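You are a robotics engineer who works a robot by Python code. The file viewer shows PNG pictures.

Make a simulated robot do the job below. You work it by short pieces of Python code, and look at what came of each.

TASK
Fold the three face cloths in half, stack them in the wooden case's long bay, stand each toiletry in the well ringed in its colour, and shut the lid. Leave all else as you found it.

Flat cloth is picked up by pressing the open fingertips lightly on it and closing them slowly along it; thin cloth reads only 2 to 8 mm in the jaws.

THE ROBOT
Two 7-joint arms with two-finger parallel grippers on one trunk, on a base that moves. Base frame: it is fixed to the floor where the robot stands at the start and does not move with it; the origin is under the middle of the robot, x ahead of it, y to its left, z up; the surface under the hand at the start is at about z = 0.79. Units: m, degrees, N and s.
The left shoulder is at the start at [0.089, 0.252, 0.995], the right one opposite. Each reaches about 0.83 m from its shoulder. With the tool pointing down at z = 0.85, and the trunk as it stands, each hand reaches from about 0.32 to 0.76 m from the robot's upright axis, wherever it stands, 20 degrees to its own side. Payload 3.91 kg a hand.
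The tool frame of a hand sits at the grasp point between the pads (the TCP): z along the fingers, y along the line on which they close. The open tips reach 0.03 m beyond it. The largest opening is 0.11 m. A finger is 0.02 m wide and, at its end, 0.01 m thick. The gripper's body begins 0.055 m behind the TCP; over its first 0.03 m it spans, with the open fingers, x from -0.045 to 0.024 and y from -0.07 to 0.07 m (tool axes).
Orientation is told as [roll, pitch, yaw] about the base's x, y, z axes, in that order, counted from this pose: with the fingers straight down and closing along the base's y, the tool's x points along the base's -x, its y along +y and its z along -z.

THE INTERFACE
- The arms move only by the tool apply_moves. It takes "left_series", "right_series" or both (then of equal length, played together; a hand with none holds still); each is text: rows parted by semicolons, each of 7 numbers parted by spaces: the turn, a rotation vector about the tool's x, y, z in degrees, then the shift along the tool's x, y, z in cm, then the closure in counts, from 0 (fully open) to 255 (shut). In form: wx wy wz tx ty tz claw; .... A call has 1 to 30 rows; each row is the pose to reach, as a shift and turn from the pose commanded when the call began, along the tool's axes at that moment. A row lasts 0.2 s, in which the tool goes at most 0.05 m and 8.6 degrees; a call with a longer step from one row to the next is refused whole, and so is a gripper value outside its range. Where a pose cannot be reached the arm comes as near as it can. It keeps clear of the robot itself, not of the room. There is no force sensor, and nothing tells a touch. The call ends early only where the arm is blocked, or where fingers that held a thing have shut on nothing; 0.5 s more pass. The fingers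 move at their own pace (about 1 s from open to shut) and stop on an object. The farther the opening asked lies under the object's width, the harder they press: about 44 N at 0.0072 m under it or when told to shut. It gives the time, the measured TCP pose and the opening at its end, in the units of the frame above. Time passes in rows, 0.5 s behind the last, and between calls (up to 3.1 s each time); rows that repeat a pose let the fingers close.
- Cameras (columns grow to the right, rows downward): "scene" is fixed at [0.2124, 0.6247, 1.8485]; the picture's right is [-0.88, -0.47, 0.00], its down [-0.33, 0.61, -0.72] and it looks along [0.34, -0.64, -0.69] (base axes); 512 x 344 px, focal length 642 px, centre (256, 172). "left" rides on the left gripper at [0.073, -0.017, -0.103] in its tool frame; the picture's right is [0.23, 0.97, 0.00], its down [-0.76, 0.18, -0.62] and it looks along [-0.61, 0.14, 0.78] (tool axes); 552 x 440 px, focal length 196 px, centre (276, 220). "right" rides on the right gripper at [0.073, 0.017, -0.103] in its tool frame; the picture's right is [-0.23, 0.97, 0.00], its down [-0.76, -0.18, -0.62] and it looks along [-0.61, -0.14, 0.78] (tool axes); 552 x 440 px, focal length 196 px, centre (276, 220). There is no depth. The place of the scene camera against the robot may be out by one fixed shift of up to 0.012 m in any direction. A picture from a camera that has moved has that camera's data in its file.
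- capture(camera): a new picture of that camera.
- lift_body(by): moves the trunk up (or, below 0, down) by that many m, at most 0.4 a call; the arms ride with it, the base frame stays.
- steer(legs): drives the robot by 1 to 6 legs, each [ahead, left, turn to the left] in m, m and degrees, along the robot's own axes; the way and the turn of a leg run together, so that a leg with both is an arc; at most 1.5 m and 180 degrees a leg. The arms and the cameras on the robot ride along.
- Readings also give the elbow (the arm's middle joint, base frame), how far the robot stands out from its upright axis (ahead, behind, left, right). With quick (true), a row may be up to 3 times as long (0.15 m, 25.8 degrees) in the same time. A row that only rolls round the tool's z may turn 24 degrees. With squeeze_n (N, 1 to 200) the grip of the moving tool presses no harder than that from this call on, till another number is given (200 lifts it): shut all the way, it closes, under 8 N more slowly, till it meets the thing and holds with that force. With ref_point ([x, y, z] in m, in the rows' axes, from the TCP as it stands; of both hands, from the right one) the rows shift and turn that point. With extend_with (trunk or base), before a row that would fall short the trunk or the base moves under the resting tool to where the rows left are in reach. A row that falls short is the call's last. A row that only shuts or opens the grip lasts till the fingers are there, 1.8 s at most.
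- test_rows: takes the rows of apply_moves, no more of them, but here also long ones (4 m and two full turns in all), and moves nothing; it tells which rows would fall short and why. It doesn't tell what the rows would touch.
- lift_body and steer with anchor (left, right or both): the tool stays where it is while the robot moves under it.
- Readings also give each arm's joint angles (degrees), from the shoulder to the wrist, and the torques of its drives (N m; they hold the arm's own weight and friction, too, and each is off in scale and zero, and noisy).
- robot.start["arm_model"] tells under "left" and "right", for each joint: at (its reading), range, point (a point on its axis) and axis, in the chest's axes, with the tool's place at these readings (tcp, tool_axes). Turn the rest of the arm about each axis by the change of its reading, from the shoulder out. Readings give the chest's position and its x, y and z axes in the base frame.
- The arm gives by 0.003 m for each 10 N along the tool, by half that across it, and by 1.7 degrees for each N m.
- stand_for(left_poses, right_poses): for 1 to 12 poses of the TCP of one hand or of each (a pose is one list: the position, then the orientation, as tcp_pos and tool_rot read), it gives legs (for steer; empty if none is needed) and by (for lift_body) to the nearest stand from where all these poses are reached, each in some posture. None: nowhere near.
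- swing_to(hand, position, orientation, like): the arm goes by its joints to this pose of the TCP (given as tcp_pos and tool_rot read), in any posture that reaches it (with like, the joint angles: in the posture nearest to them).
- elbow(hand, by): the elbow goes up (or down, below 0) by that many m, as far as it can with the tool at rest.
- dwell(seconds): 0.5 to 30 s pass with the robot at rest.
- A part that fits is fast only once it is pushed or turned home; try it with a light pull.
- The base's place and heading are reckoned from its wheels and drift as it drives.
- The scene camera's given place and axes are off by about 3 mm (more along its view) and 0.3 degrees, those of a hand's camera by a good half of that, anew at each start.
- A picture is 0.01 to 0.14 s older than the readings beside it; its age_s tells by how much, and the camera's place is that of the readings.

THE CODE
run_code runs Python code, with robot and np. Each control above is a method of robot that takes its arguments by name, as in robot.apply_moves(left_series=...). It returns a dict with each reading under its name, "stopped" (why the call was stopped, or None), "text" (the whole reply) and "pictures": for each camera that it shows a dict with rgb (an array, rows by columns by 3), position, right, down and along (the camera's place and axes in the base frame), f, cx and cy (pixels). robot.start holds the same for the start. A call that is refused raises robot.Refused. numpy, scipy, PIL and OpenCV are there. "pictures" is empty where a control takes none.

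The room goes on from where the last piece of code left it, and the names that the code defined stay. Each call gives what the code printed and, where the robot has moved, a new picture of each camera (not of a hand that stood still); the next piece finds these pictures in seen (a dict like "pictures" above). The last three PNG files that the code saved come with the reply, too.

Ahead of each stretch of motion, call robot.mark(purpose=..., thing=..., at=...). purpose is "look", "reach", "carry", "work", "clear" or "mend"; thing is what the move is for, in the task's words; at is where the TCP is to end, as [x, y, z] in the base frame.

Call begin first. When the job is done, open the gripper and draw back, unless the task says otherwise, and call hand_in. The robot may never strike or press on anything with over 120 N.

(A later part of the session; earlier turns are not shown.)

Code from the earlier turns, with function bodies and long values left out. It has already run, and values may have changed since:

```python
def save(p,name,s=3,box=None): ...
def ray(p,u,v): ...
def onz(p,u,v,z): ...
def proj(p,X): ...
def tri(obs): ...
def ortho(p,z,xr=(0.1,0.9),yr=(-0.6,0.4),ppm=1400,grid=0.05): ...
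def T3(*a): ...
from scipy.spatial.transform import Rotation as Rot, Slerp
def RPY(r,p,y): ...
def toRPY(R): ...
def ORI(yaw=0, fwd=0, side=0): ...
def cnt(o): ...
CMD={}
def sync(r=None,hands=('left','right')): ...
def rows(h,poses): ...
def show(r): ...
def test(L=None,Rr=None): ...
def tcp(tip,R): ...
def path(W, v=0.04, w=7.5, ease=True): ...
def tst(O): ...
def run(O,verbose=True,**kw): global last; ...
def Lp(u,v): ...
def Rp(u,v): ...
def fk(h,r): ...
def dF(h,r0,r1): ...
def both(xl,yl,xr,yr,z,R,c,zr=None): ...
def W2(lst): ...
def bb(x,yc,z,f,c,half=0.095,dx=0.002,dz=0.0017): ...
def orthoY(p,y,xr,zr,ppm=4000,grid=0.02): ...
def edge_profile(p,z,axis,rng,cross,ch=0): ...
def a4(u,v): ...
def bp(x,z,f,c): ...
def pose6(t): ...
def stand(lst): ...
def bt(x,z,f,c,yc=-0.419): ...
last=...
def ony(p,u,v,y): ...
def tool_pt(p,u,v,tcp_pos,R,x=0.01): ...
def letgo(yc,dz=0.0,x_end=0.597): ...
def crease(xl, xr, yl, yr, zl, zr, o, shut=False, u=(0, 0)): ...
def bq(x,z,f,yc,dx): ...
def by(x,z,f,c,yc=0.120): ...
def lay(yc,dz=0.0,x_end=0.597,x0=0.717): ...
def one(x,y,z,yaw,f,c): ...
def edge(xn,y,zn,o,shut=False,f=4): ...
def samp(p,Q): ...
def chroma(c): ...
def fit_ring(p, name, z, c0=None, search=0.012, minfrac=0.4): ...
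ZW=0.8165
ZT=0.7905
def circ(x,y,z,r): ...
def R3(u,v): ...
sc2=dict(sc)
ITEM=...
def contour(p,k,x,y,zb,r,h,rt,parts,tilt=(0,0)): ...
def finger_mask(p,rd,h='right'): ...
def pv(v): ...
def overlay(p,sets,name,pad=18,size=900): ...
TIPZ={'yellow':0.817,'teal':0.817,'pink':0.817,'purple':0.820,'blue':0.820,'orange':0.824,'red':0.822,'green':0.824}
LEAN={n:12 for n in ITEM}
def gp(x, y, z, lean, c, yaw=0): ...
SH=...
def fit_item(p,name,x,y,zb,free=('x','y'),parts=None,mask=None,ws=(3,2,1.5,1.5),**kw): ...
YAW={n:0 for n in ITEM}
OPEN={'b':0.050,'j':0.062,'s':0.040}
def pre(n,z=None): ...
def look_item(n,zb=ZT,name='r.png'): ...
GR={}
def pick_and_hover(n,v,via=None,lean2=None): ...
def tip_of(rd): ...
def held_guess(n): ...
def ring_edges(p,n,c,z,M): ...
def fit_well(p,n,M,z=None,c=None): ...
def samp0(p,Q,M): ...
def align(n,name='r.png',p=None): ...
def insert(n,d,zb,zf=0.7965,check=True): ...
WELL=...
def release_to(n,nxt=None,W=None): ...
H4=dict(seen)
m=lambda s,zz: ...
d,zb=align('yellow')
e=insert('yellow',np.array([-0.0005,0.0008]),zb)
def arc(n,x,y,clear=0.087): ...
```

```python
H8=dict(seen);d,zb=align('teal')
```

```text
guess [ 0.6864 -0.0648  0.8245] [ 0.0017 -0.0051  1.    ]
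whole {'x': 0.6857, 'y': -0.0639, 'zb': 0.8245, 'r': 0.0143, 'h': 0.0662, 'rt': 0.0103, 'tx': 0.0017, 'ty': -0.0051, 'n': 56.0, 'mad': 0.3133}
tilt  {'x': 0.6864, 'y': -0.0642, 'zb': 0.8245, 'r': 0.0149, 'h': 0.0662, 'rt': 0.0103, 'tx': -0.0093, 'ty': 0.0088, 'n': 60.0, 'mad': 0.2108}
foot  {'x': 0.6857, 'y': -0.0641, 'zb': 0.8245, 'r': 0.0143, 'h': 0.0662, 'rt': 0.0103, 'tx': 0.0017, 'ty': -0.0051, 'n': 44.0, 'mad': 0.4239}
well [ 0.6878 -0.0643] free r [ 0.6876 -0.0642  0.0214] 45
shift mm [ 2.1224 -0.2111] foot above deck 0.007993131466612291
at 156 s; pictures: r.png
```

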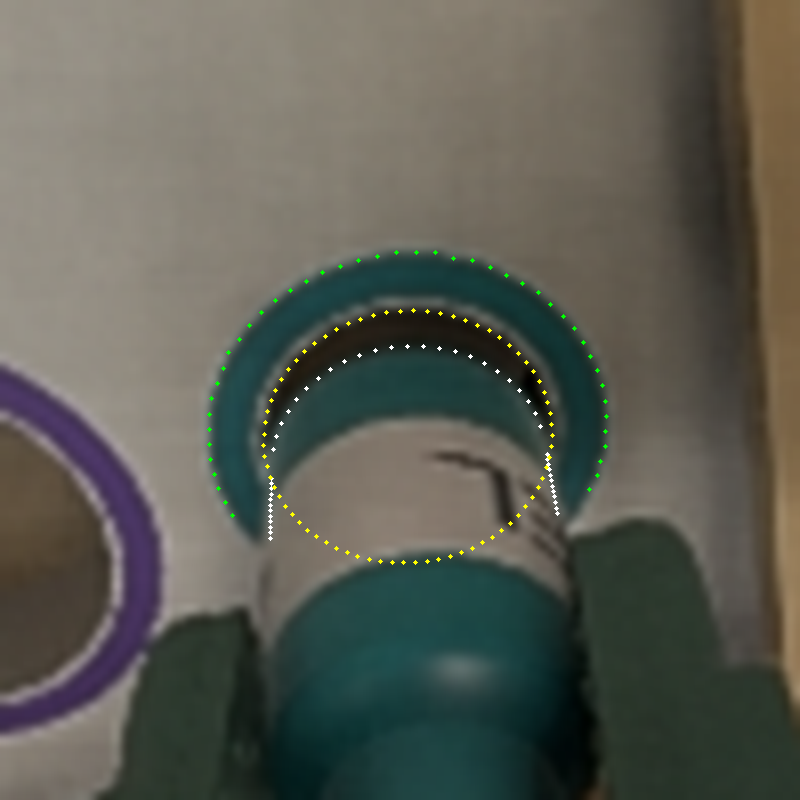

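```python
e=insert('teal',np.array([0.0018,0.0]),zb)
if e is not False and e<0.002:
    ITEM['purple']=[0.681,-0.394]
    r=release_to('teal','purple')
```

```text
right tcp [0.6842, -0.0648, 0.867] err mm [-0.2  0.2 -0.4] rot [0.2, -11.9, 0.1] open 0.0285 
   q [135.1, 9.2, -96.6, 58.5, -88.4, 82.3, -131.1] tau [23.61, 0.77, 6.22, -2.1, -0.27, -0.29, -0.08]
entry give 9.31314666122729e-05 [-2.3223 -0.2406 -0.0533]
right tcp [0.6841, -0.0651, 0.8522] err mm [-0.3 -0.1 -0.2] rot [0.3, -12.0, 0.1] open 0.0285 
   q [133.8, 9.5, -97.1, 59.1, -89.2, 81.0, -130.6] tau [23.3, 0.42, 5.96, -1.85, -0.33, -0.34, -0.01]
floor give 0.00029313146661225087 [-2.3286 -0.7213  0.6804]
rows 13
every row is in reach
right tcp [0.6773, -0.3945, 0.8857] err mm [ 0.5 -0.5 -0.6] rot [0.3, -11.8, 0.1] open 0.0608 
   q [137.7, 45.1, -97.5, 64.6, -86.4, 83.1, -161.3] tau [20.3, -2.49, 6.21, -1.04, -0.07, -0.32, -0.05]
at 162 s; pictures: scene, right
```

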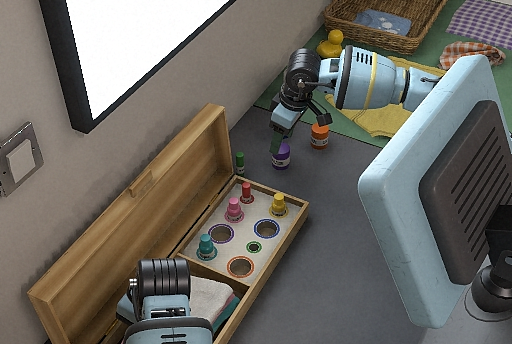

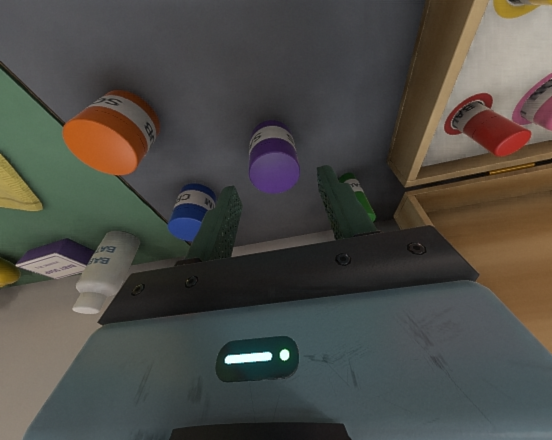

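```python
H9=dict(seen);v=look_item('purple')
```

```text
fixed {'x': 0.6808, 'y': -0.3949, 'zb': 0.7905, 'r': 0.02, 'h': 0.0525, 'rt': 0.0203, 'tx': 0.0, 'ty': 0.0, 'n': 74.0, 'mad': 0.2924}
free {'x': 0.6807, 'y': -0.3948, 'zb': 0.7905, 'r': 0.0201, 'h': 0.053, 'rt': 0.0202, 'tx': 0.0, 'ty': 0.0, 'n': 74.0, 'mad': 0.2381}
at 162 s; pictures: r.png
```

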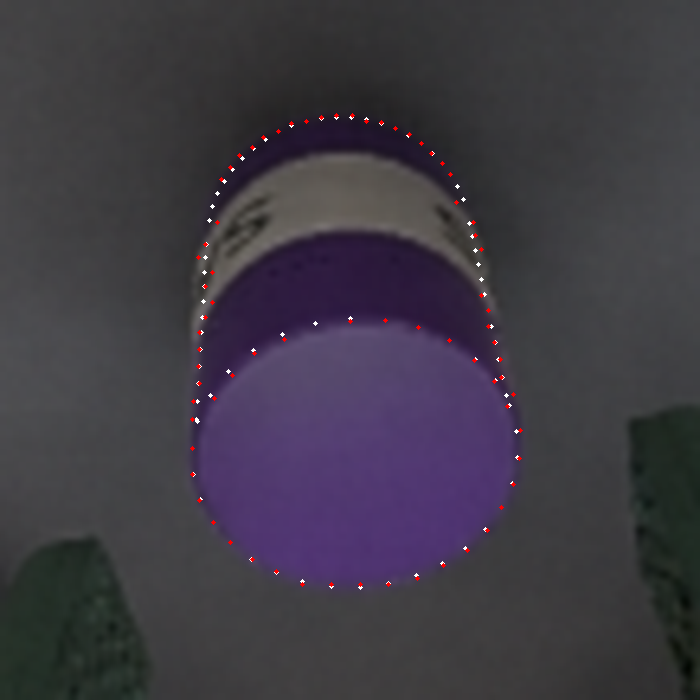

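```python
WELL['purple']=(0.6873,-0.1218,0.0278)
W=arc('purple',0.6807,-0.3948);W[3]=gp(0.687,-0.136,TIPZ['purple']+0.084,12,255)
r=pick_and_hover('purple',dict(x=0.6807,y=-0.3948),via=W)
```

```text
right tcp [0.6772, -0.3951, 0.8489] err mm [ 0.7 -0.3 -0.4] rot [0.3, -11.8, 0.1] open 0.0412 
   q [134.2, 45.9, -97.8, 66.1, -87.7, 79.4, -160.4] tau [20.68, -1.31, 6.57, -0.81, 0.08, -0.28, -0.06]
rows 14
every row is in reach
right tcp [0.6838, -0.1221, 0.8826] err mm [ 0.7 -0.3 -0.7] rot [0.4, -12.0, 0.1] open 0.0412 
   q [137.6, 17.4, -97.8, 64.4, -86.6, 82.4, -133.8] tau [23.67, -0.58, 6.63, -1.41, -0.09, -0.28, -0.07]
at 167 s; pictures: scene, right
```

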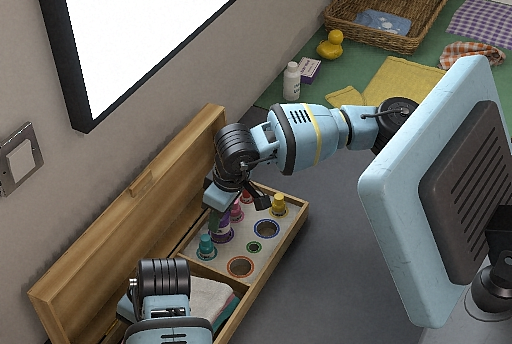

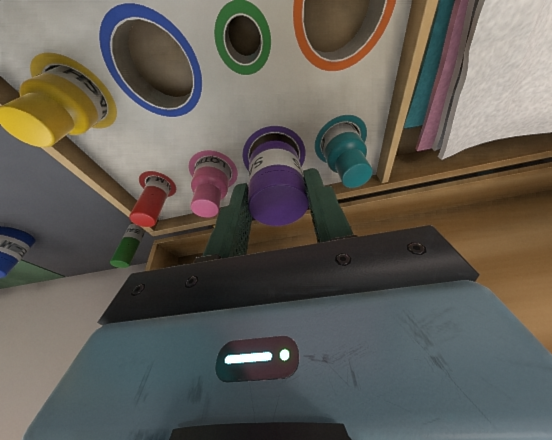

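```python
H10=dict(seen);d,zb=align('purple')
```

```text
guess [ 0.6875 -0.1217  0.8242] [-0.0035 -0.0017  1.    ]
whole {'x': 0.6876, 'y': -0.1214, 'zb': 0.8242, 'r': 0.02, 'h': 0.0525, 'rt': 0.0203, 'tx': -0.0035, 'ty': -0.0017, 'n': 44.0, 'mad': 0.39}
tilt  {'x': 0.6888, 'y': -0.1219, 'zb': 0.8242, 'r': 0.0212, 'h': 0.0525, 'rt': 0.0203, 'tx': -0.0164, 'ty': 0.0074, 'n': 48.0, 'mad': 0.1643}
foot  {'x': 0.6876, 'y': -0.1209, 'zb': 0.8242, 'r': 0.02, 'h': 0.0525, 'rt': 0.0203, 'tx': -0.0035, 'ty': -0.0017, 'n': 34.0, 'mad': 0.376}
well [ 0.6876 -0.1212] free r [ 0.6875 -0.1212  0.0275] 42
shift mm [-0.0213 -0.2806] foot above deck 0.007713162841421206
at 167 s; pictures: r.png
```

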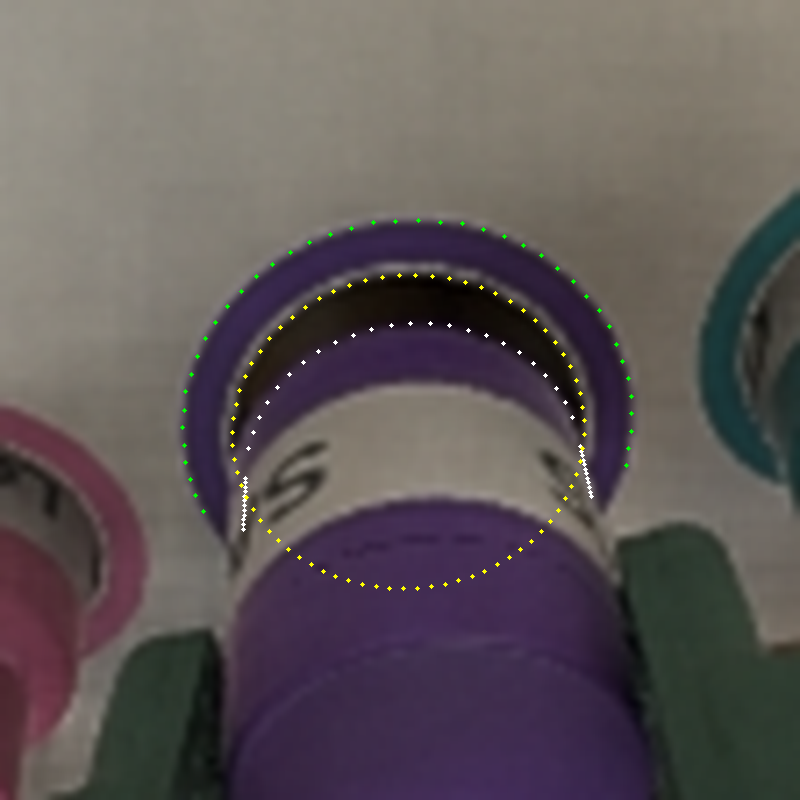

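```python
SH['j'].update(r=0.0204,h=0.0528,rt=0.0204)
v=fit_item(H9['right'],'orange',0.629,-0.505,ZT,parts={'side':0.04,'top':1},ws=(6,4,2));print(pv(v));ITEM['orange']=[v['x'],v['y']]
v=fit_item(H9['right'],'blue',0.728,-0.499,ZT,parts={'side':0.04,'top':1},ws=(5,3,2),mask=finger_mask(H9['right'],GR['purple']));print(pv(v))
e=insert('purple',np.array([-0.0005,0.0004]),zb)
if e is not False and e<0.002:
    r=release_to('purple','orange')
```

```text
{'x': 0.6304, 'y': -0.5041, 'zb': 0.7905, 'r': 0.0204, 'h': 0.0528, 'rt': 0.0204, 'tx': 0.0, 'ty': 0.0, 'n': 52.0, 'mad': 0.4553}
numpy/_core/fromnumeric.py:3860: RuntimeWarning: Mean of empty slice.
  return _methods._mean(a, axis=axis, dtype=dtype,
numpy/_core/_methods.py:144: RuntimeWarning: invalid value encountered in scalar divide
  ret = ret.dtype.type(ret / rcount)
{'x': 0.5871, 'y': -0.3586, 'zb': 0.7905, 'r': 0.0204, 'h': 0.0528, 'rt': 0.0204, 'tx': 0.0, 'ty': 0.0, 'n': 0.0, 'mad': nan}
right tcp [0.6829, -0.1219, 0.8704] err mm [ 0.3 -0.5 -0.2] rot [0.3, -11.9, 0.1] open 0.0412 
   q [136.6, 17.7, -98.1, 65.3, -87.3, 81.4, -133.1] tau [23.31, 0.6, 6.67, -1.56, -0.11, -0.3, 0.0]
entry give 0.0005131628414211109 [0.2197 1.5502 0.1788]
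right tcp [0.6832, -0.1216, 0.8556] err mm [ 0.6 -0.2 -0. ] rot [0.3, -12.0, 0.1] open 0.0412 
   q [135.3, 17.9, -98.6, 65.8, -88.2, 80.1, -132.6] tau [23.3, 0.43, 6.51, -1.23, -0.13, -0.29, -0.02]
floor give 0.0007131628414211999 [0.9448 1.4319 0.1723]
rows 14
every row is in reach
right tcp [0.6271, -0.5031, 0.8857] err mm [ 0.4 -0.8 -0.9] rot [0.3, -11.8, -25.1] open 0.0602 
   q [140.5, 57.7, -99.8, 69.4, -90.3, 85.3, -144.0] tau [18.14, -3.74, 6.59, -0.65, -0.09, -0.26, -0.05]
at 173 s; pictures: scene, right
```

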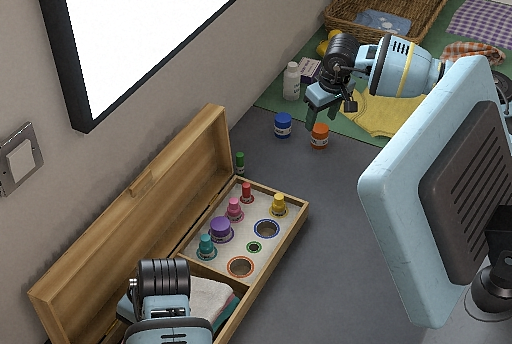

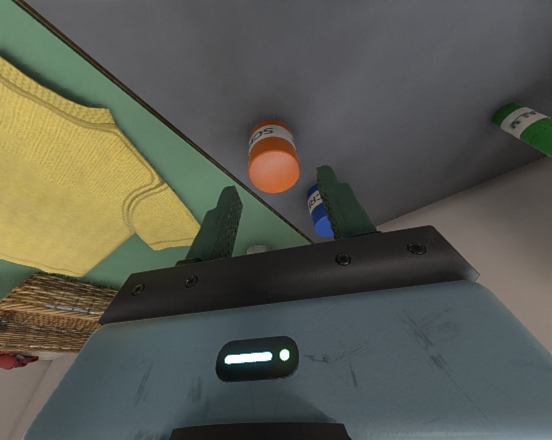

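```python
H11=dict(seen);v=look_item('orange')
```

```text
fixed {'x': 0.6298, 'y': -0.5045, 'zb': 0.7905, 'r': 0.0204, 'h': 0.0528, 'rt': 0.0204, 'tx': 0.0, 'ty': 0.0, 'n': 75.0, 'mad': 0.2999}
free {'x': 0.6298, 'y': -0.5046, 'zb': 0.7905, 'r': 0.0203, 'h': 0.0525, 'rt': 0.0204, 'tx': 0.0, 'ty': 0.0, 'n': 75.0, 'mad': 0.2407}
at 173 s; pictures: r.png
```

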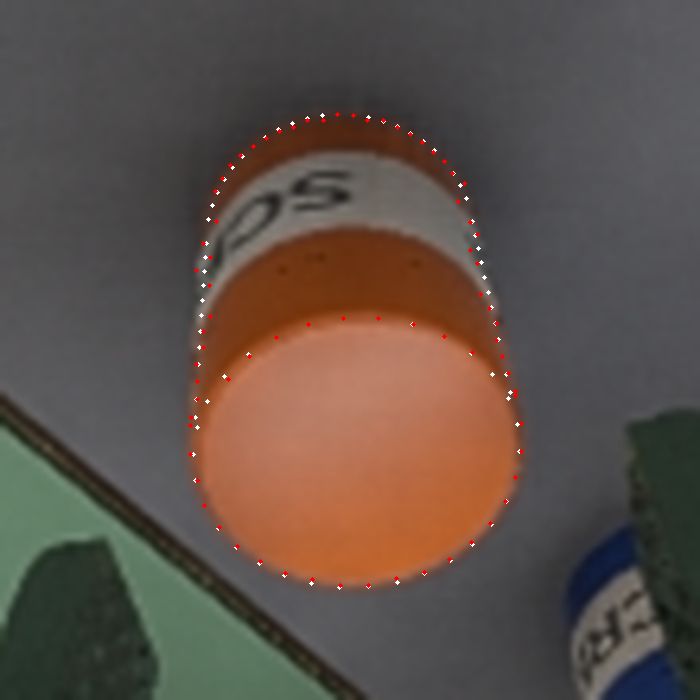

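```python
TIPZ['orange']=0.826;WELL['orange']=(0.6090,-0.0642,0.0278)
r=pick_and_hover('orange',dict(x=0.6298,y=-0.5045),via=arc('orange',0.6298,-0.5045))
```

```text
right tcp [0.6266, -0.5028, 0.8547] err mm [ 0.6 -0.1 -0.6] rot [0.3, -11.8, -24.9] open 0.041 
   q [137.3, 58.5, -100.0, 71.0, -91.2, 81.9, -143.1] tau [18.02, -2.25, 7.0, -0.72, -0.01, -0.28, -0.03]
rows 18
every row is in reach
right tcp [0.6049, -0.0641, 0.8893] err mm [ 0.1  0.1 -0. ] rot [0.0, -12.1, 0.2] open 0.041 
   q [139.8, 18.3, -96.4, 83.8, -87.7, 84.3, -115.3] tau [21.79, 0.96, 7.51, -1.97, -0.1, -0.11, -0.08]
at 180 s; pictures: scene, right
```

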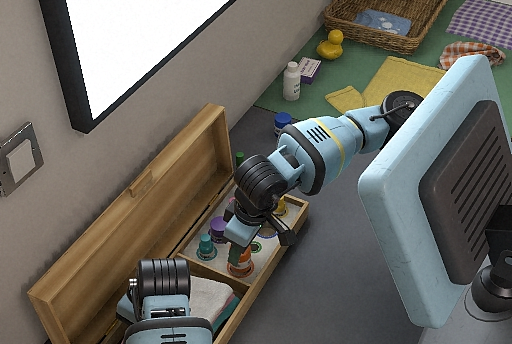

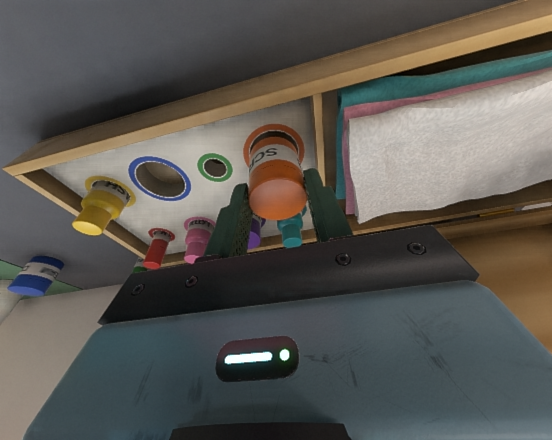

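```python
H12=dict(seen);d,zb=align('orange')
```

```text
guess [ 0.6089 -0.0646  0.8251] [-0.0053  0.0051  1.    ]
whole {'x': 0.6088, 'y': -0.0637, 'zb': 0.8251, 'r': 0.0204, 'h': 0.0528, 'rt': 0.0204, 'tx': -0.0053, 'ty': 0.0051, 'n': 54.0, 'mad': 0.3752}
tilt  {'x': 0.61, 'y': -0.0641, 'zb': 0.8251, 'r': 0.0215, 'h': 0.0528, 'rt': 0.0204, 'tx': -0.0154, 'ty': 0.0253, 'n': 54.0, 'mad': 0.2245}
foot  {'x': 0.6086, 'y': -0.0643, 'zb': 0.8251, 'r': 0.0204, 'h': 0.0528, 'rt': 0.0204, 'tx': -0.0053, 'ty': 0.0051, 'n': 42.0, 'mad': 0.4416}
well [ 0.61   -0.0636] free r [ 0.6099 -0.0636  0.0275] 42
shift mm [1.4373 0.7241] foot above deck 0.008621674143721392
at 180 s; pictures: r.png
```

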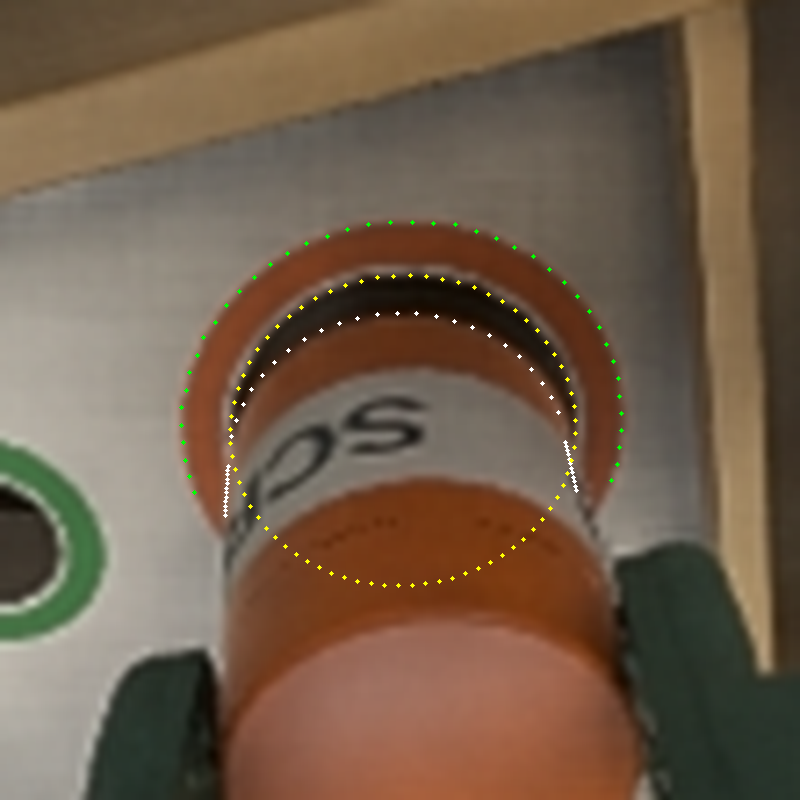

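```python
def release_to(n,nxt=None,W=None,do=0.009):
    p0,R0,_=CMD['right'];o=last['right_opening']+do;c=cnt(o);up=0.884-(p0[2]+0.03*R0[2,2])
    robot.mark(purpose="clear",thing=n+" toiletry",at=list(np.round(p0+[0,0,up],3)))
    run({'right':[(p0,R0,c)]},verbose=False)
    a=p0+[-0.002,0,up-0.012]
    if nxt is None: return
    g=pre(nxt);robot.mark(purpose="reach",thing=nxt+" toiletry",at=list(np.round(g[0],3)))
    mid=lambda s,z:(np.array([*(a+(g[0]-a)*s)[:2],z]),Slerp([0,1],Rot.from_matrix([R0,g[1]]))(s).as_matrix(),c+(g[2]-c)*min(1,s*1.3))
    W=W or [mid(0.10,0.922),mid(0.85,0.920)]
    O=path({'right':[(a,R0,c)]+W+[g]},v=[0.02,0.03]+[0.044]*(len(W)-1)+[0.03]);t=tst(O)
    if 'every row' in t['text']: return run(O)
print('lotion',onz(sc2,875/3,293/3,ZT))
ITEM['blue']=[0.728,-0.4995]
e=insert('orange',np.array([0.0011,0.0005]),zb)
if e is not False and e<0.002:
    r=release_to('orange','blue',do=0.007)
```

```text
lotion [ 0.7764 -0.6437  0.7905]
right tcp [0.606, -0.0638, 0.8759] err mm [ 0.1 -0.1  0.2] rot [-0.1, -12.1, 0.2] open 0.041 
   q [138.6, 18.3, -97.0, 84.0, -88.8, 83.2, -115.0] tau [21.1, 0.74, 7.22, -1.47, -0.2, -0.21, -0.01]
entry give 0.00022167414372142868 [ 0.4851 -0.3495  1.1873]
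right tcp [0.6058, -0.0632, 0.8609] err mm [-0.1  0.5  0.2] rot [0.0, -12.1, 0.2] open 0.041 
   q [138.5, 18.2, -99.0, 84.6, -88.8, 81.1, -114.3] tau [20.7, -0.12, 7.04, -1.95, -0.2, -0.26, -0.09]
floor give 0.00022167414372142868 [-1.4133 -2.1563  2.6041]
rows 15
every row is in reach
right tcp [0.721, -0.4952, 0.8841] err mm [ 0.3  0.1 -0.4] rot [0.3, -25.0, -29.9] open 0.0612 
   q [136.6, 44.4, -100.0, 52.3, -97.6, 72.7, -141.2] tau [21.62, -1.9, 5.24, -0.73, -0.28, -0.43, -0.01]
at 187 s; pictures: scene, right
```

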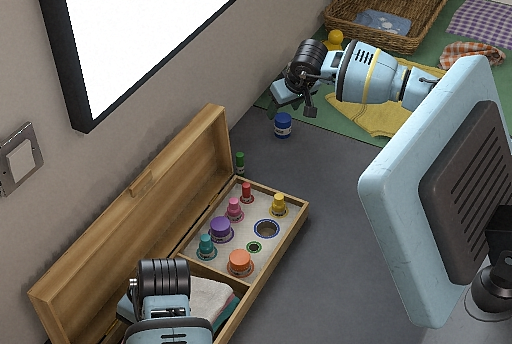

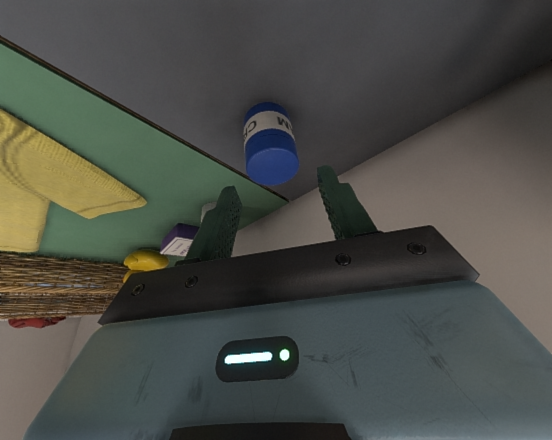

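```python
H13=dict(seen);v=look_item('blue')
```

```text
fixed {'x': 0.7269, 'y': -0.4991, 'zb': 0.7905, 'r': 0.0204, 'h': 0.0528, 'rt': 0.0204, 'tx': 0.0, 'ty': 0.0, 'n': 74.0, 'mad': 0.308}
free {'x': 0.7271, 'y': -0.4992, 'zb': 0.7905, 'r': 0.0204, 'h': 0.0519, 'rt': 0.0207, 'tx': 0.0, 'ty': 0.0, 'n': 77.0, 'mad': 0.2649}
at 187 s; pictures: r.png
```

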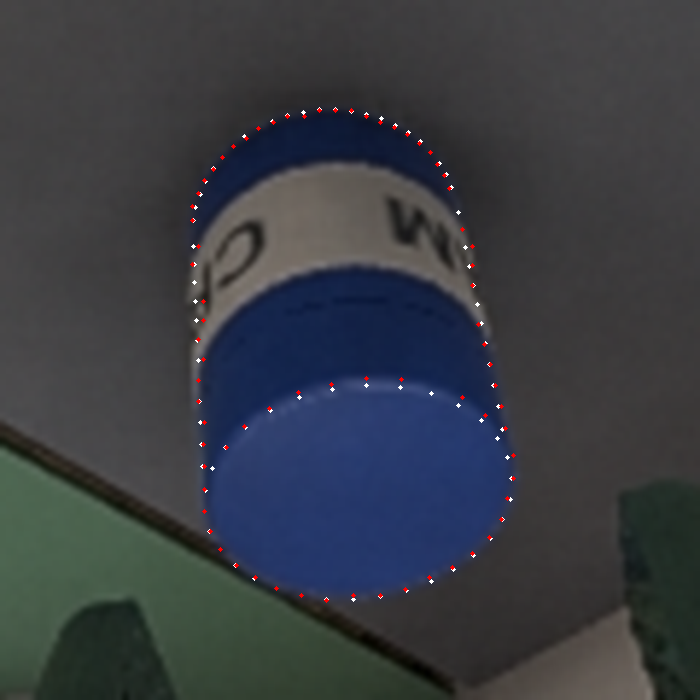

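```python
WELL['blue']=(0.6095,-0.1782,0.0278)
W=arc('blue',0.727,-0.4991);W[3]=gp(0.612,-0.192,TIPZ['blue']+0.084,25,255)
r=pick_and_hover('blue',dict(x=0.727,y=-0.4991),via=W)
```

```text
right tcp [0.7203, -0.4945, 0.8464] err mm [ 0.6  0.4 -0.8] rot [0.2, -25.0, -29.9] open 0.041 
   q [134.1, 45.2, -102.6, 54.1, -97.3, 68.3, -139.1] tau [21.19, -2.19, 5.82, -1.32, -0.14, -0.33, -0.09]
rows 16
every row is in reach
right tcp [0.6013, -0.1781, 0.8809] err mm [ 0.3  0.1 -0.3] rot [0.2, -24.7, 0.0] open 0.041 
   q [141.3, 39.2, -100.1, 104.0, -101.1, 76.0, -113.6] tau [18.63, -0.71, 7.54, -1.51, -0.43, -0.35, -0.07]
at 193 s; pictures: scene, right
```

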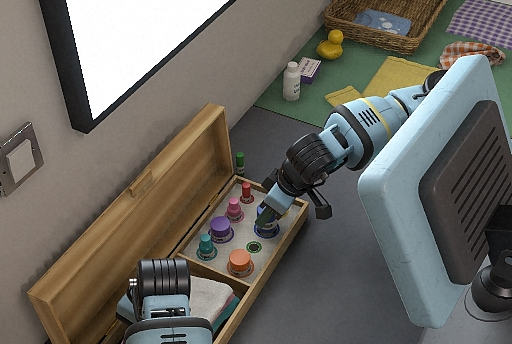

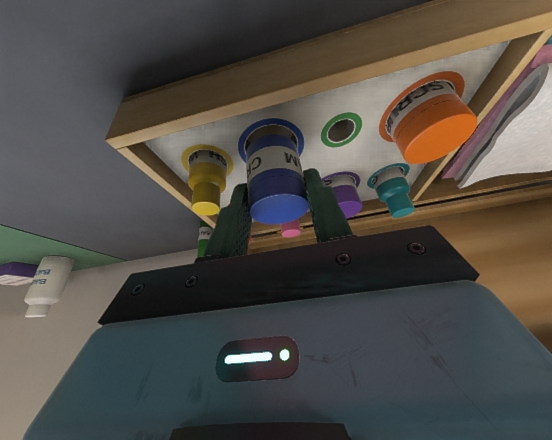

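```python
H14=dict(seen);d,zb=align('blue')
for n in ('green',): print(n,fit_ring(H14['right'],n,ZW),fit_ring(H14['right'],n,ZW+0.001))
```

```text
guess [ 0.6091 -0.1787  0.825 ] [ 0.0052 -0.      1.    ]
whole {'x': 0.6081, 'y': -0.1776, 'zb': 0.825, 'r': 0.0204, 'h': 0.0528, 'rt': 0.0204, 'tx': 0.0052, 'ty': -0.0, 'n': 53.0, 'mad': 0.4518}
tilt  {'x': 0.6094, 'y': -0.1779, 'zb': 0.825, 'r': 0.0211, 'h': 0.0528, 'rt': 0.0204, 'tx': -0.0254, 'ty': 0.0103, 'n': 53.0, 'mad': 0.2569}
foot  {'x': 0.6085, 'y': -0.1776, 'zb': 0.825, 'r': 0.0204, 'h': 0.0528, 'rt': 0.0204, 'tx': 0.0052, 'ty': -0.0, 'n': 42.0, 'mad': 0.5746}
well [ 0.6095 -0.1776] free r [ 0.6094 -0.1776  0.0275] 43
shift mm [ 1.0409 -0.0293] foot above deck 0.008458348401846116
green [ 0.6087 -0.1206  0.0159  1.      0.0001] [ 0.6078 -0.1209  0.0158  1.      0.0001]
at 193 s; pictures: r.png
```

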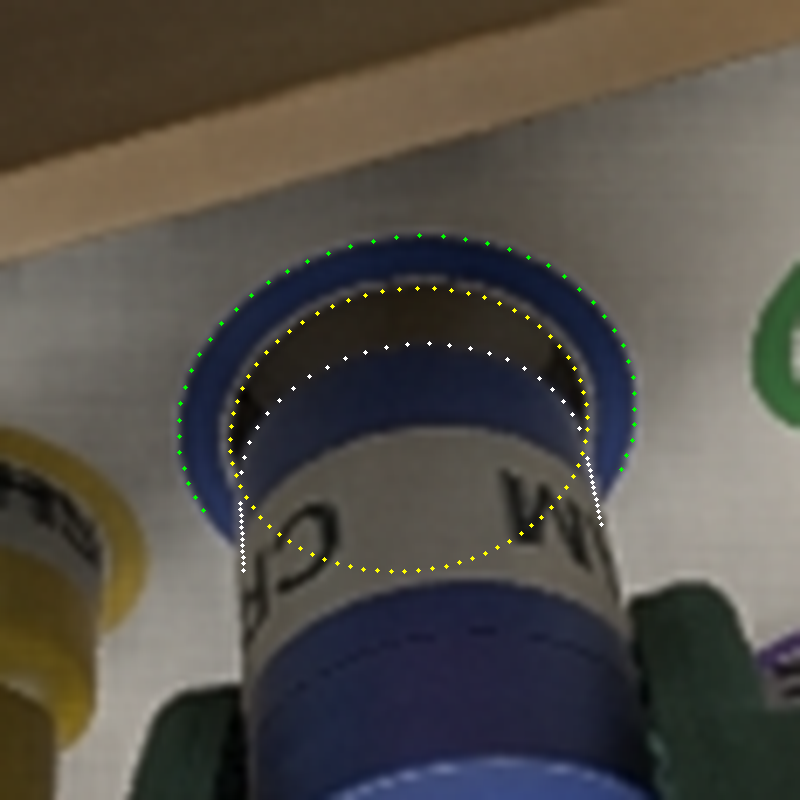

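```python
p=H9['right'];save(p,'r.png',7,(330,130,480,260))
print('case far right corner',onz(p,405.5,186.5,0.829),'lid corner',onz(p,406,191,0.829))
print('wall line',[onz(H13['right'],u,v,ZT) for u,v in ((291,201),(400,146),(520,80))])
v=fit_item(H9['right'],'green',0.750,-0.319,ZT,parts={'base':1,'side':0.05},ws=(3,2),mask=None);print(pv(v))
v=fit_item(H4['right'],'green',0.750,-0.319,ZT,ws=(3,2,1.5));print(pv(v));ITEM['green']=[v['x'],v['y']]
def hull_pts(pose,o):
    P=[]
    def box(x,y,z,n=7): 
        g=np.stack(np.meshgrid(np.linspace(*x,n),np.linspace(*y,2*n),np.linspace(*z,n)),-1).reshape(-1,3);P.append(g)
    for s in(-1,1):
        box((-.01,.01),(s*o/2,s*(o/2+.009)),(0,.03));box((-.01,.01),(s*o/2,s*(o/2+.014)),(-.055,0))
    box((-.045,.024),(-.07,.07),(-.085,-.055));box((-.045,.03),(-.065,.065),(-.125,-.085));box((-.05,.05),(-.05,.05),(-.24,-.125));box((.058,.103),(-.006,.04),(-.135,-.09))
    return np.vstack(P)@pose[1].T+pose[0]
def dbox(P,lo,hi): return np.linalg.norm(np.maximum(np.maximum(np.array(lo)-P,P-np.array(hi)),0),axis=1).min()
def clearance(pose,o):
    P=hull_pts(pose,o);Q=P.copy();Q[:,0]-=(Q[:,2]-0.83)*0.085
    return dict(lid=dbox(Q,(0.744,-0.280,0.83),(0.80,0.28,1.02)),case=dbox(P,(0.555,-0.280,0.79),(0.745,0.28,0.83)),red=dbox(P,(0.678,-0.245,0.8),(0.696,-0.226,0.862)),yellow=dbox(P,(0.594,-0.25,0.8),(0.624,-0.22,0.863)),wall=0.83-P[:,0].max())
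LEAN['green']=35;YAW['green']=20;TIPZ['green']=0.828;OPEN['s']=0.033
for z in (0.828,0.868,0.90): print(z,{k:round(float(x),3) for k,x in clearance(gp(*ITEM['green'],z,35,0,20),0.033).items()})
x,y=ITEM['green']
test(None,[gp(0.62,-0.19,0.89,28,170,5),gp(0.69,-0.32,0.885,35,170,20),gp(x,y,0.868,35,170,20),gp(x,y,0.828,35,170,20),gp(x-0.02,y,0.90,35,170,20),gp(0.609,-0.121,0.90,35,170,0),gp(0.609,-0.121,0.834,35,170,0)])
```

```text
case far right corner [ 0.7386 -0.2742  0.829 ] lid corner [ 0.7453 -0.2719  0.829 ]
wall line [array([ 0.8457, -0.5638,  0.7905]), array([ 0.8521, -0.4155,  0.7905]), array([ 0.8492, -0.3238,  0.7905])]
{'x': 0.7484, 'y': -0.3196, 'zb': 0.7905, 'r': 0.009, 'h': 0.064, 'rt': 0.009, 'tx': 0.0, 'ty': 0.0, 'n': 37.0, 'mad': 0.205}
{'x': 0.7509, 'y': -0.3189, 'zb': 0.7905, 'r': 0.009, 'h': 0.064, 'rt': 0.009, 'tx': 0.0, 'ty': 0.0, 'n': 76.0, 'mad': 0.1802}
0.828 {'lid': 0.01, 'case': 0.013, 'red': 0.038, 'yellow': 0.055, 'wall': 0.057}
0.868 {'lid': 0.01, 'case': 0.036, 'red': 0.063, 'yellow': 0.079, 'wall': 0.057}
0.9 {'lid': 0.01, 'case': 0.066, 'red': 0.074, 'yellow': 0.106, 'wall': 0.057}
right hand would fall short: row 3, 4 (row 3: joint 7 at its end (1 is at the shoulder); short by 0.011 m and 0.0 degrees; another posture of the arm reaches the last pose; with extend_with the robot looks for a place from which the rows are in reach)
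at 193 s; pictures: scene, r.png
```

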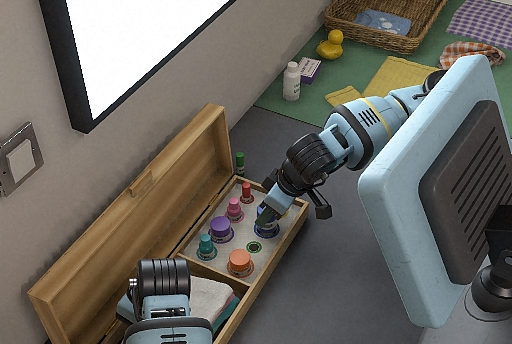

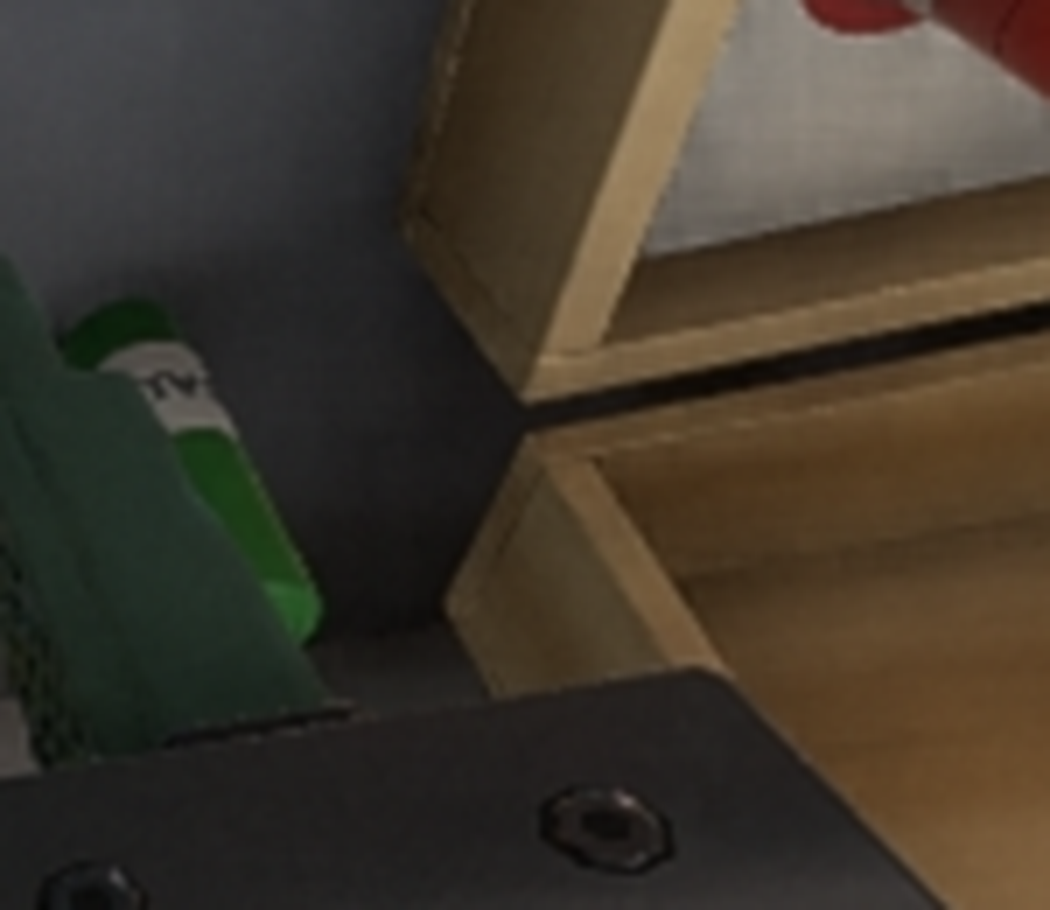

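```python
def clearance(pose,o):
    P=hull_pts(pose,o);Q=P.copy();Q[:,0]-=(Q[:,2]-0.83)*0.085
    return dict(lid=dbox(Q,(0.742,-0.277,0.83),(0.80,0.28,1.02)),case=dbox(P,(0.553,-0.277,0.79),(0.742,0.28,0.83)),red=dbox(P,(0.678,-0.245,0.8),(0.696,-0.226,0.862)),yellow=dbox(P,(0.594,-0.25,0.8),(0.624,-0.22,0.863)),wall=0.84-P[:,0].max())
ITEM['green']=[0.750,-0.3192];x,y=ITEM['green']
for L,Y in ((35,8),(38,8),(38,12)):
    print(L,Y,{k:round(float(q),3) for k,q in clearance(gp(x,y,0.828,L,0,Y),0.033).items()})
    test(None,[gp(0.62,-0.19,0.89,28,170,2),gp(0.69,-0.32,0.885,L,170,Y),gp(x,y,0.868,L,170,Y),gp(x,y,0.828,L,170,Y),gp(x-0.02,y,0.905,L,170,Y),gp(0.609,-0.121,0.90,L,170,0),gp(0.609,-0.121,0.834,L,170,0)])
```

```text
35 8 {'lid': 0.013, 'case': 0.017, 'red': 0.026, 'yellow': 0.05, 'wall': 0.073}
every row is in reach
38 8 {'lid': 0.013, 'case': 0.017, 'red': 0.023, 'yellow': 0.049, 'wall': 0.073}
every row is in reach
38 12 {'lid': 0.014, 'case': 0.017, 'red': 0.027, 'yellow': 0.051, 'wall': 0.071}
every row is in reach
at 193 s; pictures: scene
```

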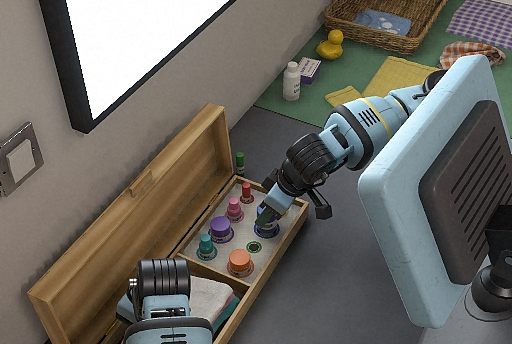

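```python
LEAN['green']=36;YAW['green']=8
e=insert('blue',np.array([0.0008,0.0002]),zb)
if e is not False and e<0.002:
    cg=cnt(0.033)
    r=release_to('blue','green',W=[gp(0.615,-0.195,0.888,27,cnt(0.046),1),gp(0.675,-0.305,0.886,35,cg,7),gp(0.725,-0.319,0.876,36,cg,8)])
```

```text
right tcp [0.6026, -0.178, 0.8676] err mm [ 0.8  0.  -0.1] rot [0.2, -24.7, 0.0] open 0.041 
   q [139.9, 39.1, -100.6, 104.1, -102.5, 75.0, -113.1] tau [19.09, -0.86, 7.8, -1.2, -0.4, -0.29, -0.02]
entry give 0.0001583484018461423 [ 1.166  -0.0903 -1.0733]
right tcp [0.6024, -0.1776, 0.853] err mm [0.6 0.4 0.3] rot [0.2, -24.7, 0.0] open 0.041 
   q [140.0, 39.0, -102.7, 104.4, -103.3, 73.1, -112.1] tau [18.71, -1.08, 7.66, -1.57, -0.45, -0.33, 0.0]
floor give 0.0005583484018460982 [-0.4969 -0.6475  0.0405]
rows 10
every row is in reach
right tcp [0.7384, -0.3203, 0.8925] err mm [ 0.   0.5 -0.3] rot [0.0, -36.0, 7.8] open 0.034 
   q [137.4, 43.7, -99.8, 74.1, -96.5, 57.3, -154.1] tau [20.85, -1.56, 6.97, -0.76, -0.23, -0.66, 0.03]
at 199 s; pictures: scene, right
```

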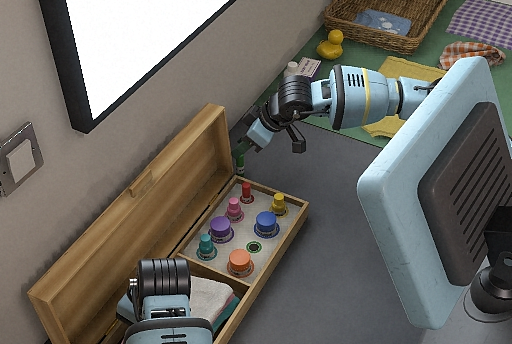

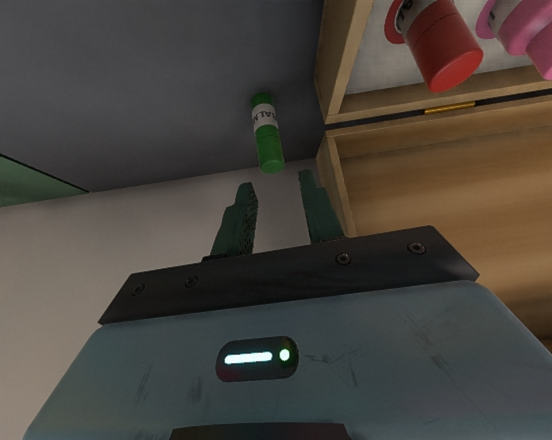

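```python
H15=dict(seen);v=look_item('green');save(H15['scene'],'s.png',6,(180,90,360,290))
```

```text
fixed {'x': 0.7484, 'y': -0.3188, 'zb': 0.7905, 'r': 0.009, 'h': 0.064, 'rt': 0.009, 'tx': 0.0, 'ty': 0.0, 'n': 71.0, 'mad': 0.3402}
free {'x': 0.7494, 'y': -0.319, 'zb': 0.7905, 'r': 0.0092, 'h': 0.063, 'rt': 0.0092, 'tx': 0.0, 'ty': 0.0, 'n': 73.0, 'mad': 0.2599}
at 199 s; pictures: r.png, s.png
```

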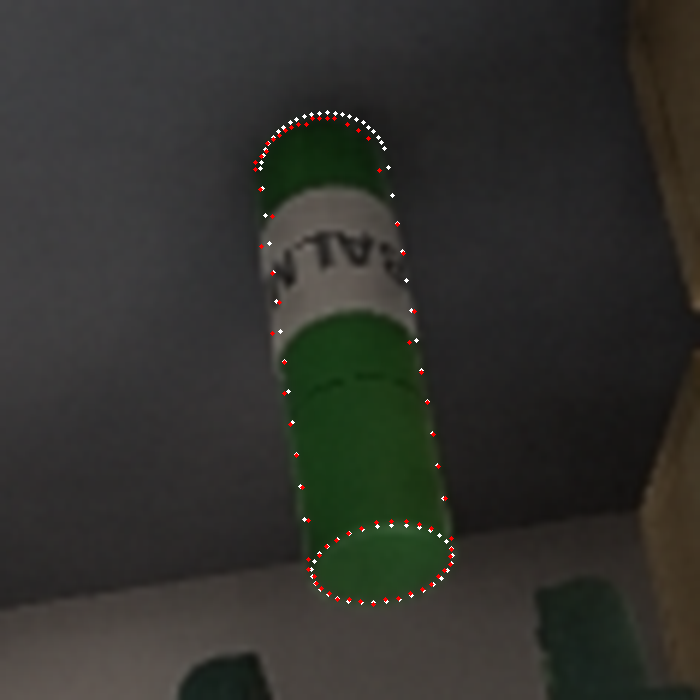

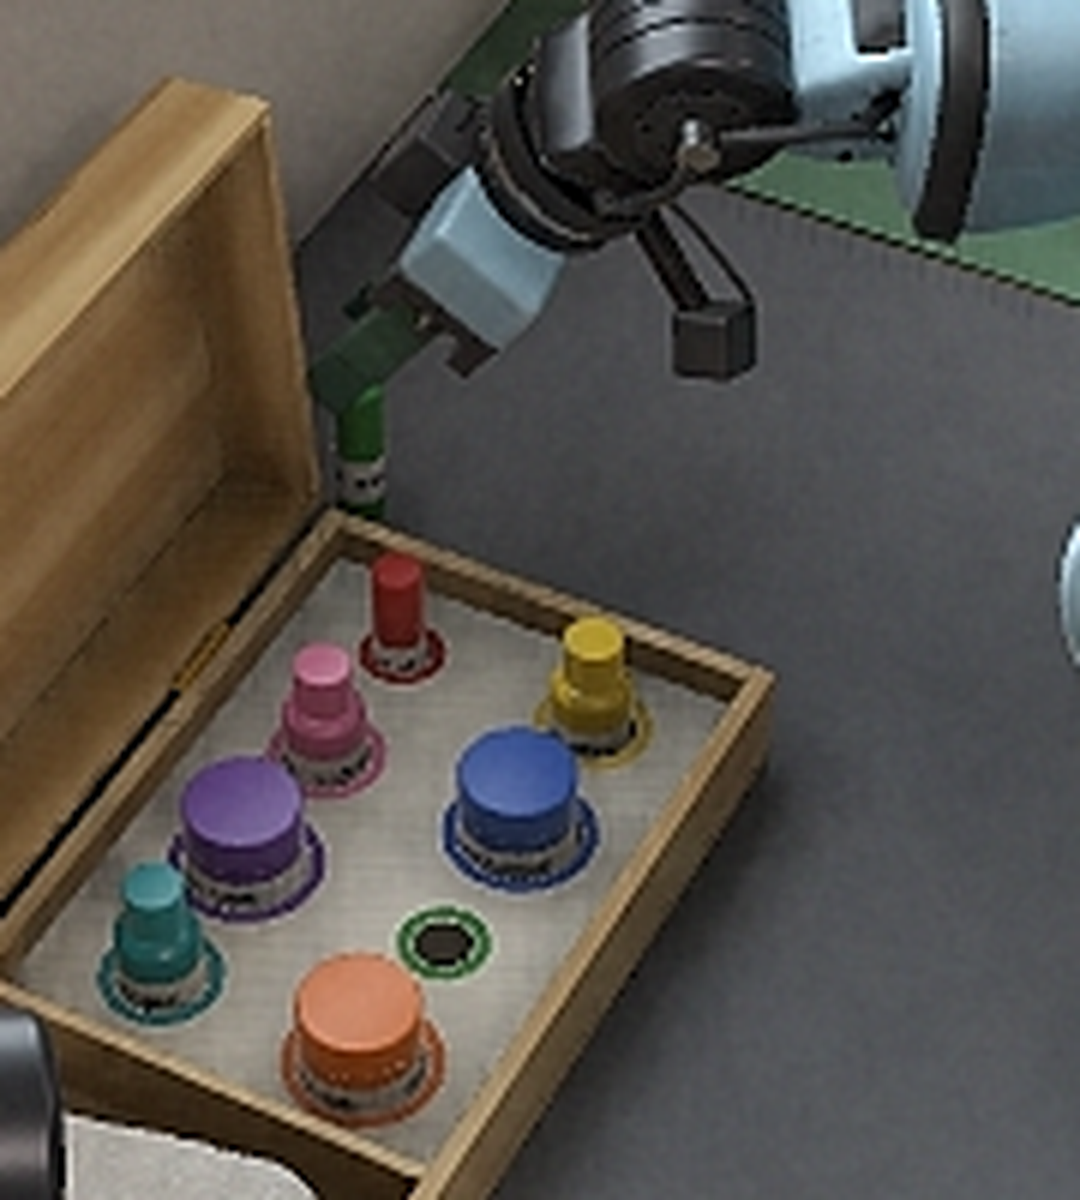

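```python
WELL['green']=(0.6093,-0.1211,0.016);z=TIPZ['green']
W=[gp(0.7485,-0.319,z+0.032,36,255,8),gp(0.718,-0.317,z+0.076,36,255,7),gp(0.662,-0.262,z+0.088,36,255,4),gp(0.614,-0.142,z+0.082,36,255,0),gp(0.6093,-0.1211,z+0.056,36,255,0)]
r=pick_and_hover('green',dict(x=0.7492,y=-0.319),via=W)
```

```text
right tcp [0.7378, -0.3205, 0.8518] err mm [ 0.2  0.1 -0.5] rot [-0.1, -36.0, 7.9] open 0.0182 
   q [133.7, 44.2, -100.6, 75.2, -99.4, 53.4, -152.1] tau [20.99, -1.08, 7.37, -0.89, -0.15, -0.59, -0.03]
rows 13
every row is in reach
right tcp [0.5978, -0.1211, 0.8864] err mm [0.3 0.  0.1] rot [0.4, -35.8, -0.2] open 0.0182 
   q [141.8, 32.9, -101.3, 109.3, -113.8, 75.0, -99.0] tau [19.0, -0.82, 7.57, -1.84, -0.44, -0.07, -0.02]
at 204 s; pictures: scene, right
```

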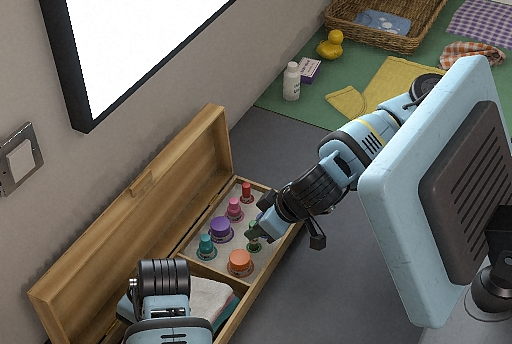

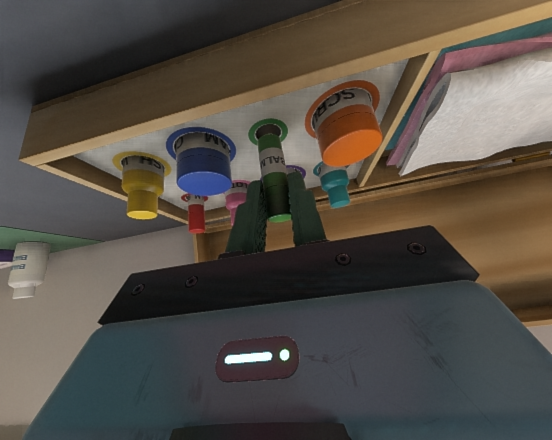

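```python
H16=dict(seen);d,zb=align('green')
p=H16['right'];M=finger_mask(p,last);b,ax=held_guess('green')
for dz in (-0.001,0,0.001):
    v=fit_item(p,'green',b[0],b[1],b[2]+dz,mask=M,free=('x','y','h'),ws=(2,1.5,1.5));print(dz,pv(v))
```

```text
guess [ 0.6091 -0.1207  0.8251] [ 0.0035 -0.0071  1.    ]
whole {'x': 0.608, 'y': -0.1204, 'zb': 0.8251, 'r': 0.009, 'h': 0.064, 'rt': 0.009, 'tx': 0.0035, 'ty': -0.0071, 'n': 50.0, 'mad': 0.3728}
tilt  {'x': 0.6086, 'y': -0.1204, 'zb': 0.8251, 'r': 0.0092, 'h': 0.064, 'rt': 0.009, 'tx': -0.0225, 'ty': 0.0016, 'n': 50.0, 'mad': 0.1991}
foot  {'x': 0.6083, 'y': -0.1204, 'zb': 0.8251, 'r': 0.009, 'h': 0.064, 'rt': 0.009, 'tx': 0.0035, 'ty': -0.0071, 'n': 47.0, 'mad': 0.2112}
well [ 0.6098 -0.1201] free r [ 0.6101 -0.1203  0.0161] 49
shift mm [1.4778 0.3304] foot above deck 0.008561404286089536
-0.001 {'x': 0.6093, 'y': -0.1206, 'zb': 0.8241, 'r': 0.009, 'h': 0.0643, 'rt': 0.009, 'tx': 0.0, 'ty': 0.0, 'n': 50.0, 'mad': 0.2654}
0 {'x': 0.6083, 'y': -0.1205, 'zb': 0.8251, 'r': 0.009, 'h': 0.0637, 'rt': 0.009, 'tx': 0.0, 'ty': 0.0, 'n': 50.0, 'mad': 0.2129}
0.001 {'x': 0.6072, 'y': -0.1203, 'zb': 0.8261, 'r': 0.009, 'h': 0.063, 'rt': 0.009, 'tx': 0.0, 'ty': 0.0, 'n': 50.0, 'mad': 0.2246}
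at 204 s; pictures: r.png
```

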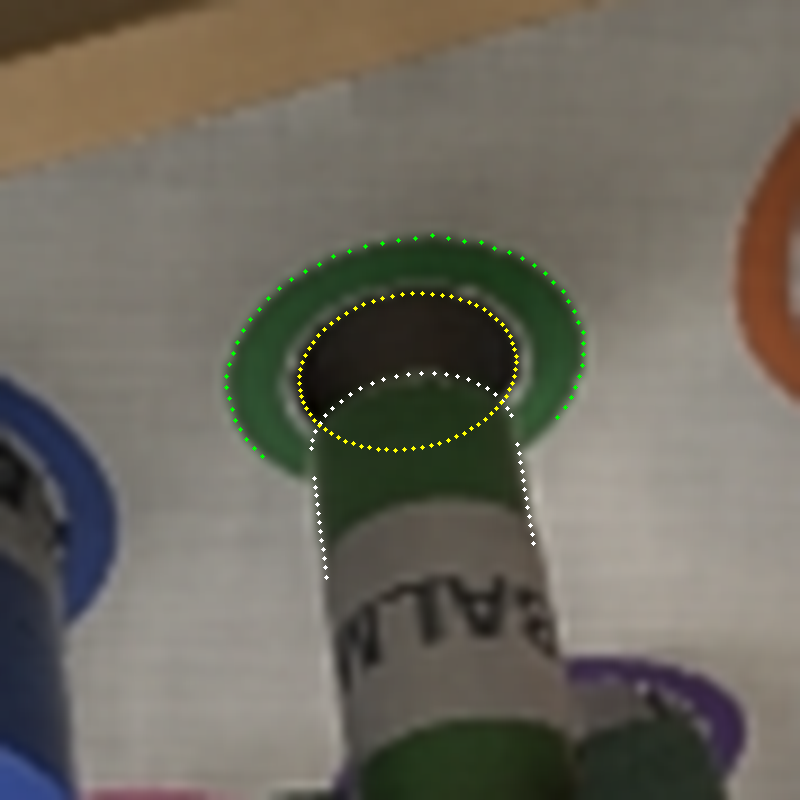

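```python
import inspect
print(zb, {h:(np.round(CMD[h][0],4), np.round(toRPY(CMD[h][1]),1), CMD[h][2]) for h in CMD})
print(last['text'])
print(seen.keys())
```

```text
0.8250614042860895 {'left': (array([0.6227, 0.208 , 0.9191]), array([ 14.,   0., -90.]), 185), 'right': (array([ 0.5975, -0.1211,  0.8863]), array([ -0., -36.,   0.]), np.float64(255.0))}
clock: 204.4
left_tcp_pos: [0.6226, 0.2064, 0.9195]
left_tool_rot: [14.0, 0.2, -90.2]
left_opening: 0.0308
left_joint angles: [136.4, 37.4, -86.7, 89.3, 87.0, -91.2, -38.0]
left_joint torques: [18.33, -1.08, 8.47, -0.5, -0.22, 0.07, -0.08]
left_elbow: [0.372, 0.4299, 1.0478]
right_tcp_pos: [0.5978, -0.1211, 0.8864]
right_tool_rot: [0.4, -35.8, -0.2]
right_opening: 0.0182
right_joint angles: [141.8, 32.9, -101.3, 109.3, -113.8, 75.0, -99.0]
right_joint torques: [19.0, -0.82, 7.57, -1.84, -0.44, -0.07, -0.02]
right_elbow: [0.374, -0.408, 1.0701]
right joints allow a turn about the tool's z of: [310.0, -80.0]
trunk travel left (down, up): [-0.255, 0.259]
robot x, y, heading: [0.0011, 0.0049, -0.3]
stands out: [0.66, 0.32, 0.5, 0.48]
chest position: [0.0752, 0.0022, 1.0074]
chest axes: [[0.8092, -0.0056, -0.5876], [0.0069, 1.0, 0.0], [0.5876, -0.0041, 0.8092]]
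dict_keys(['scene', 'right', 'left'])
at 204 s; pictures: none, as the robot has not moved
```

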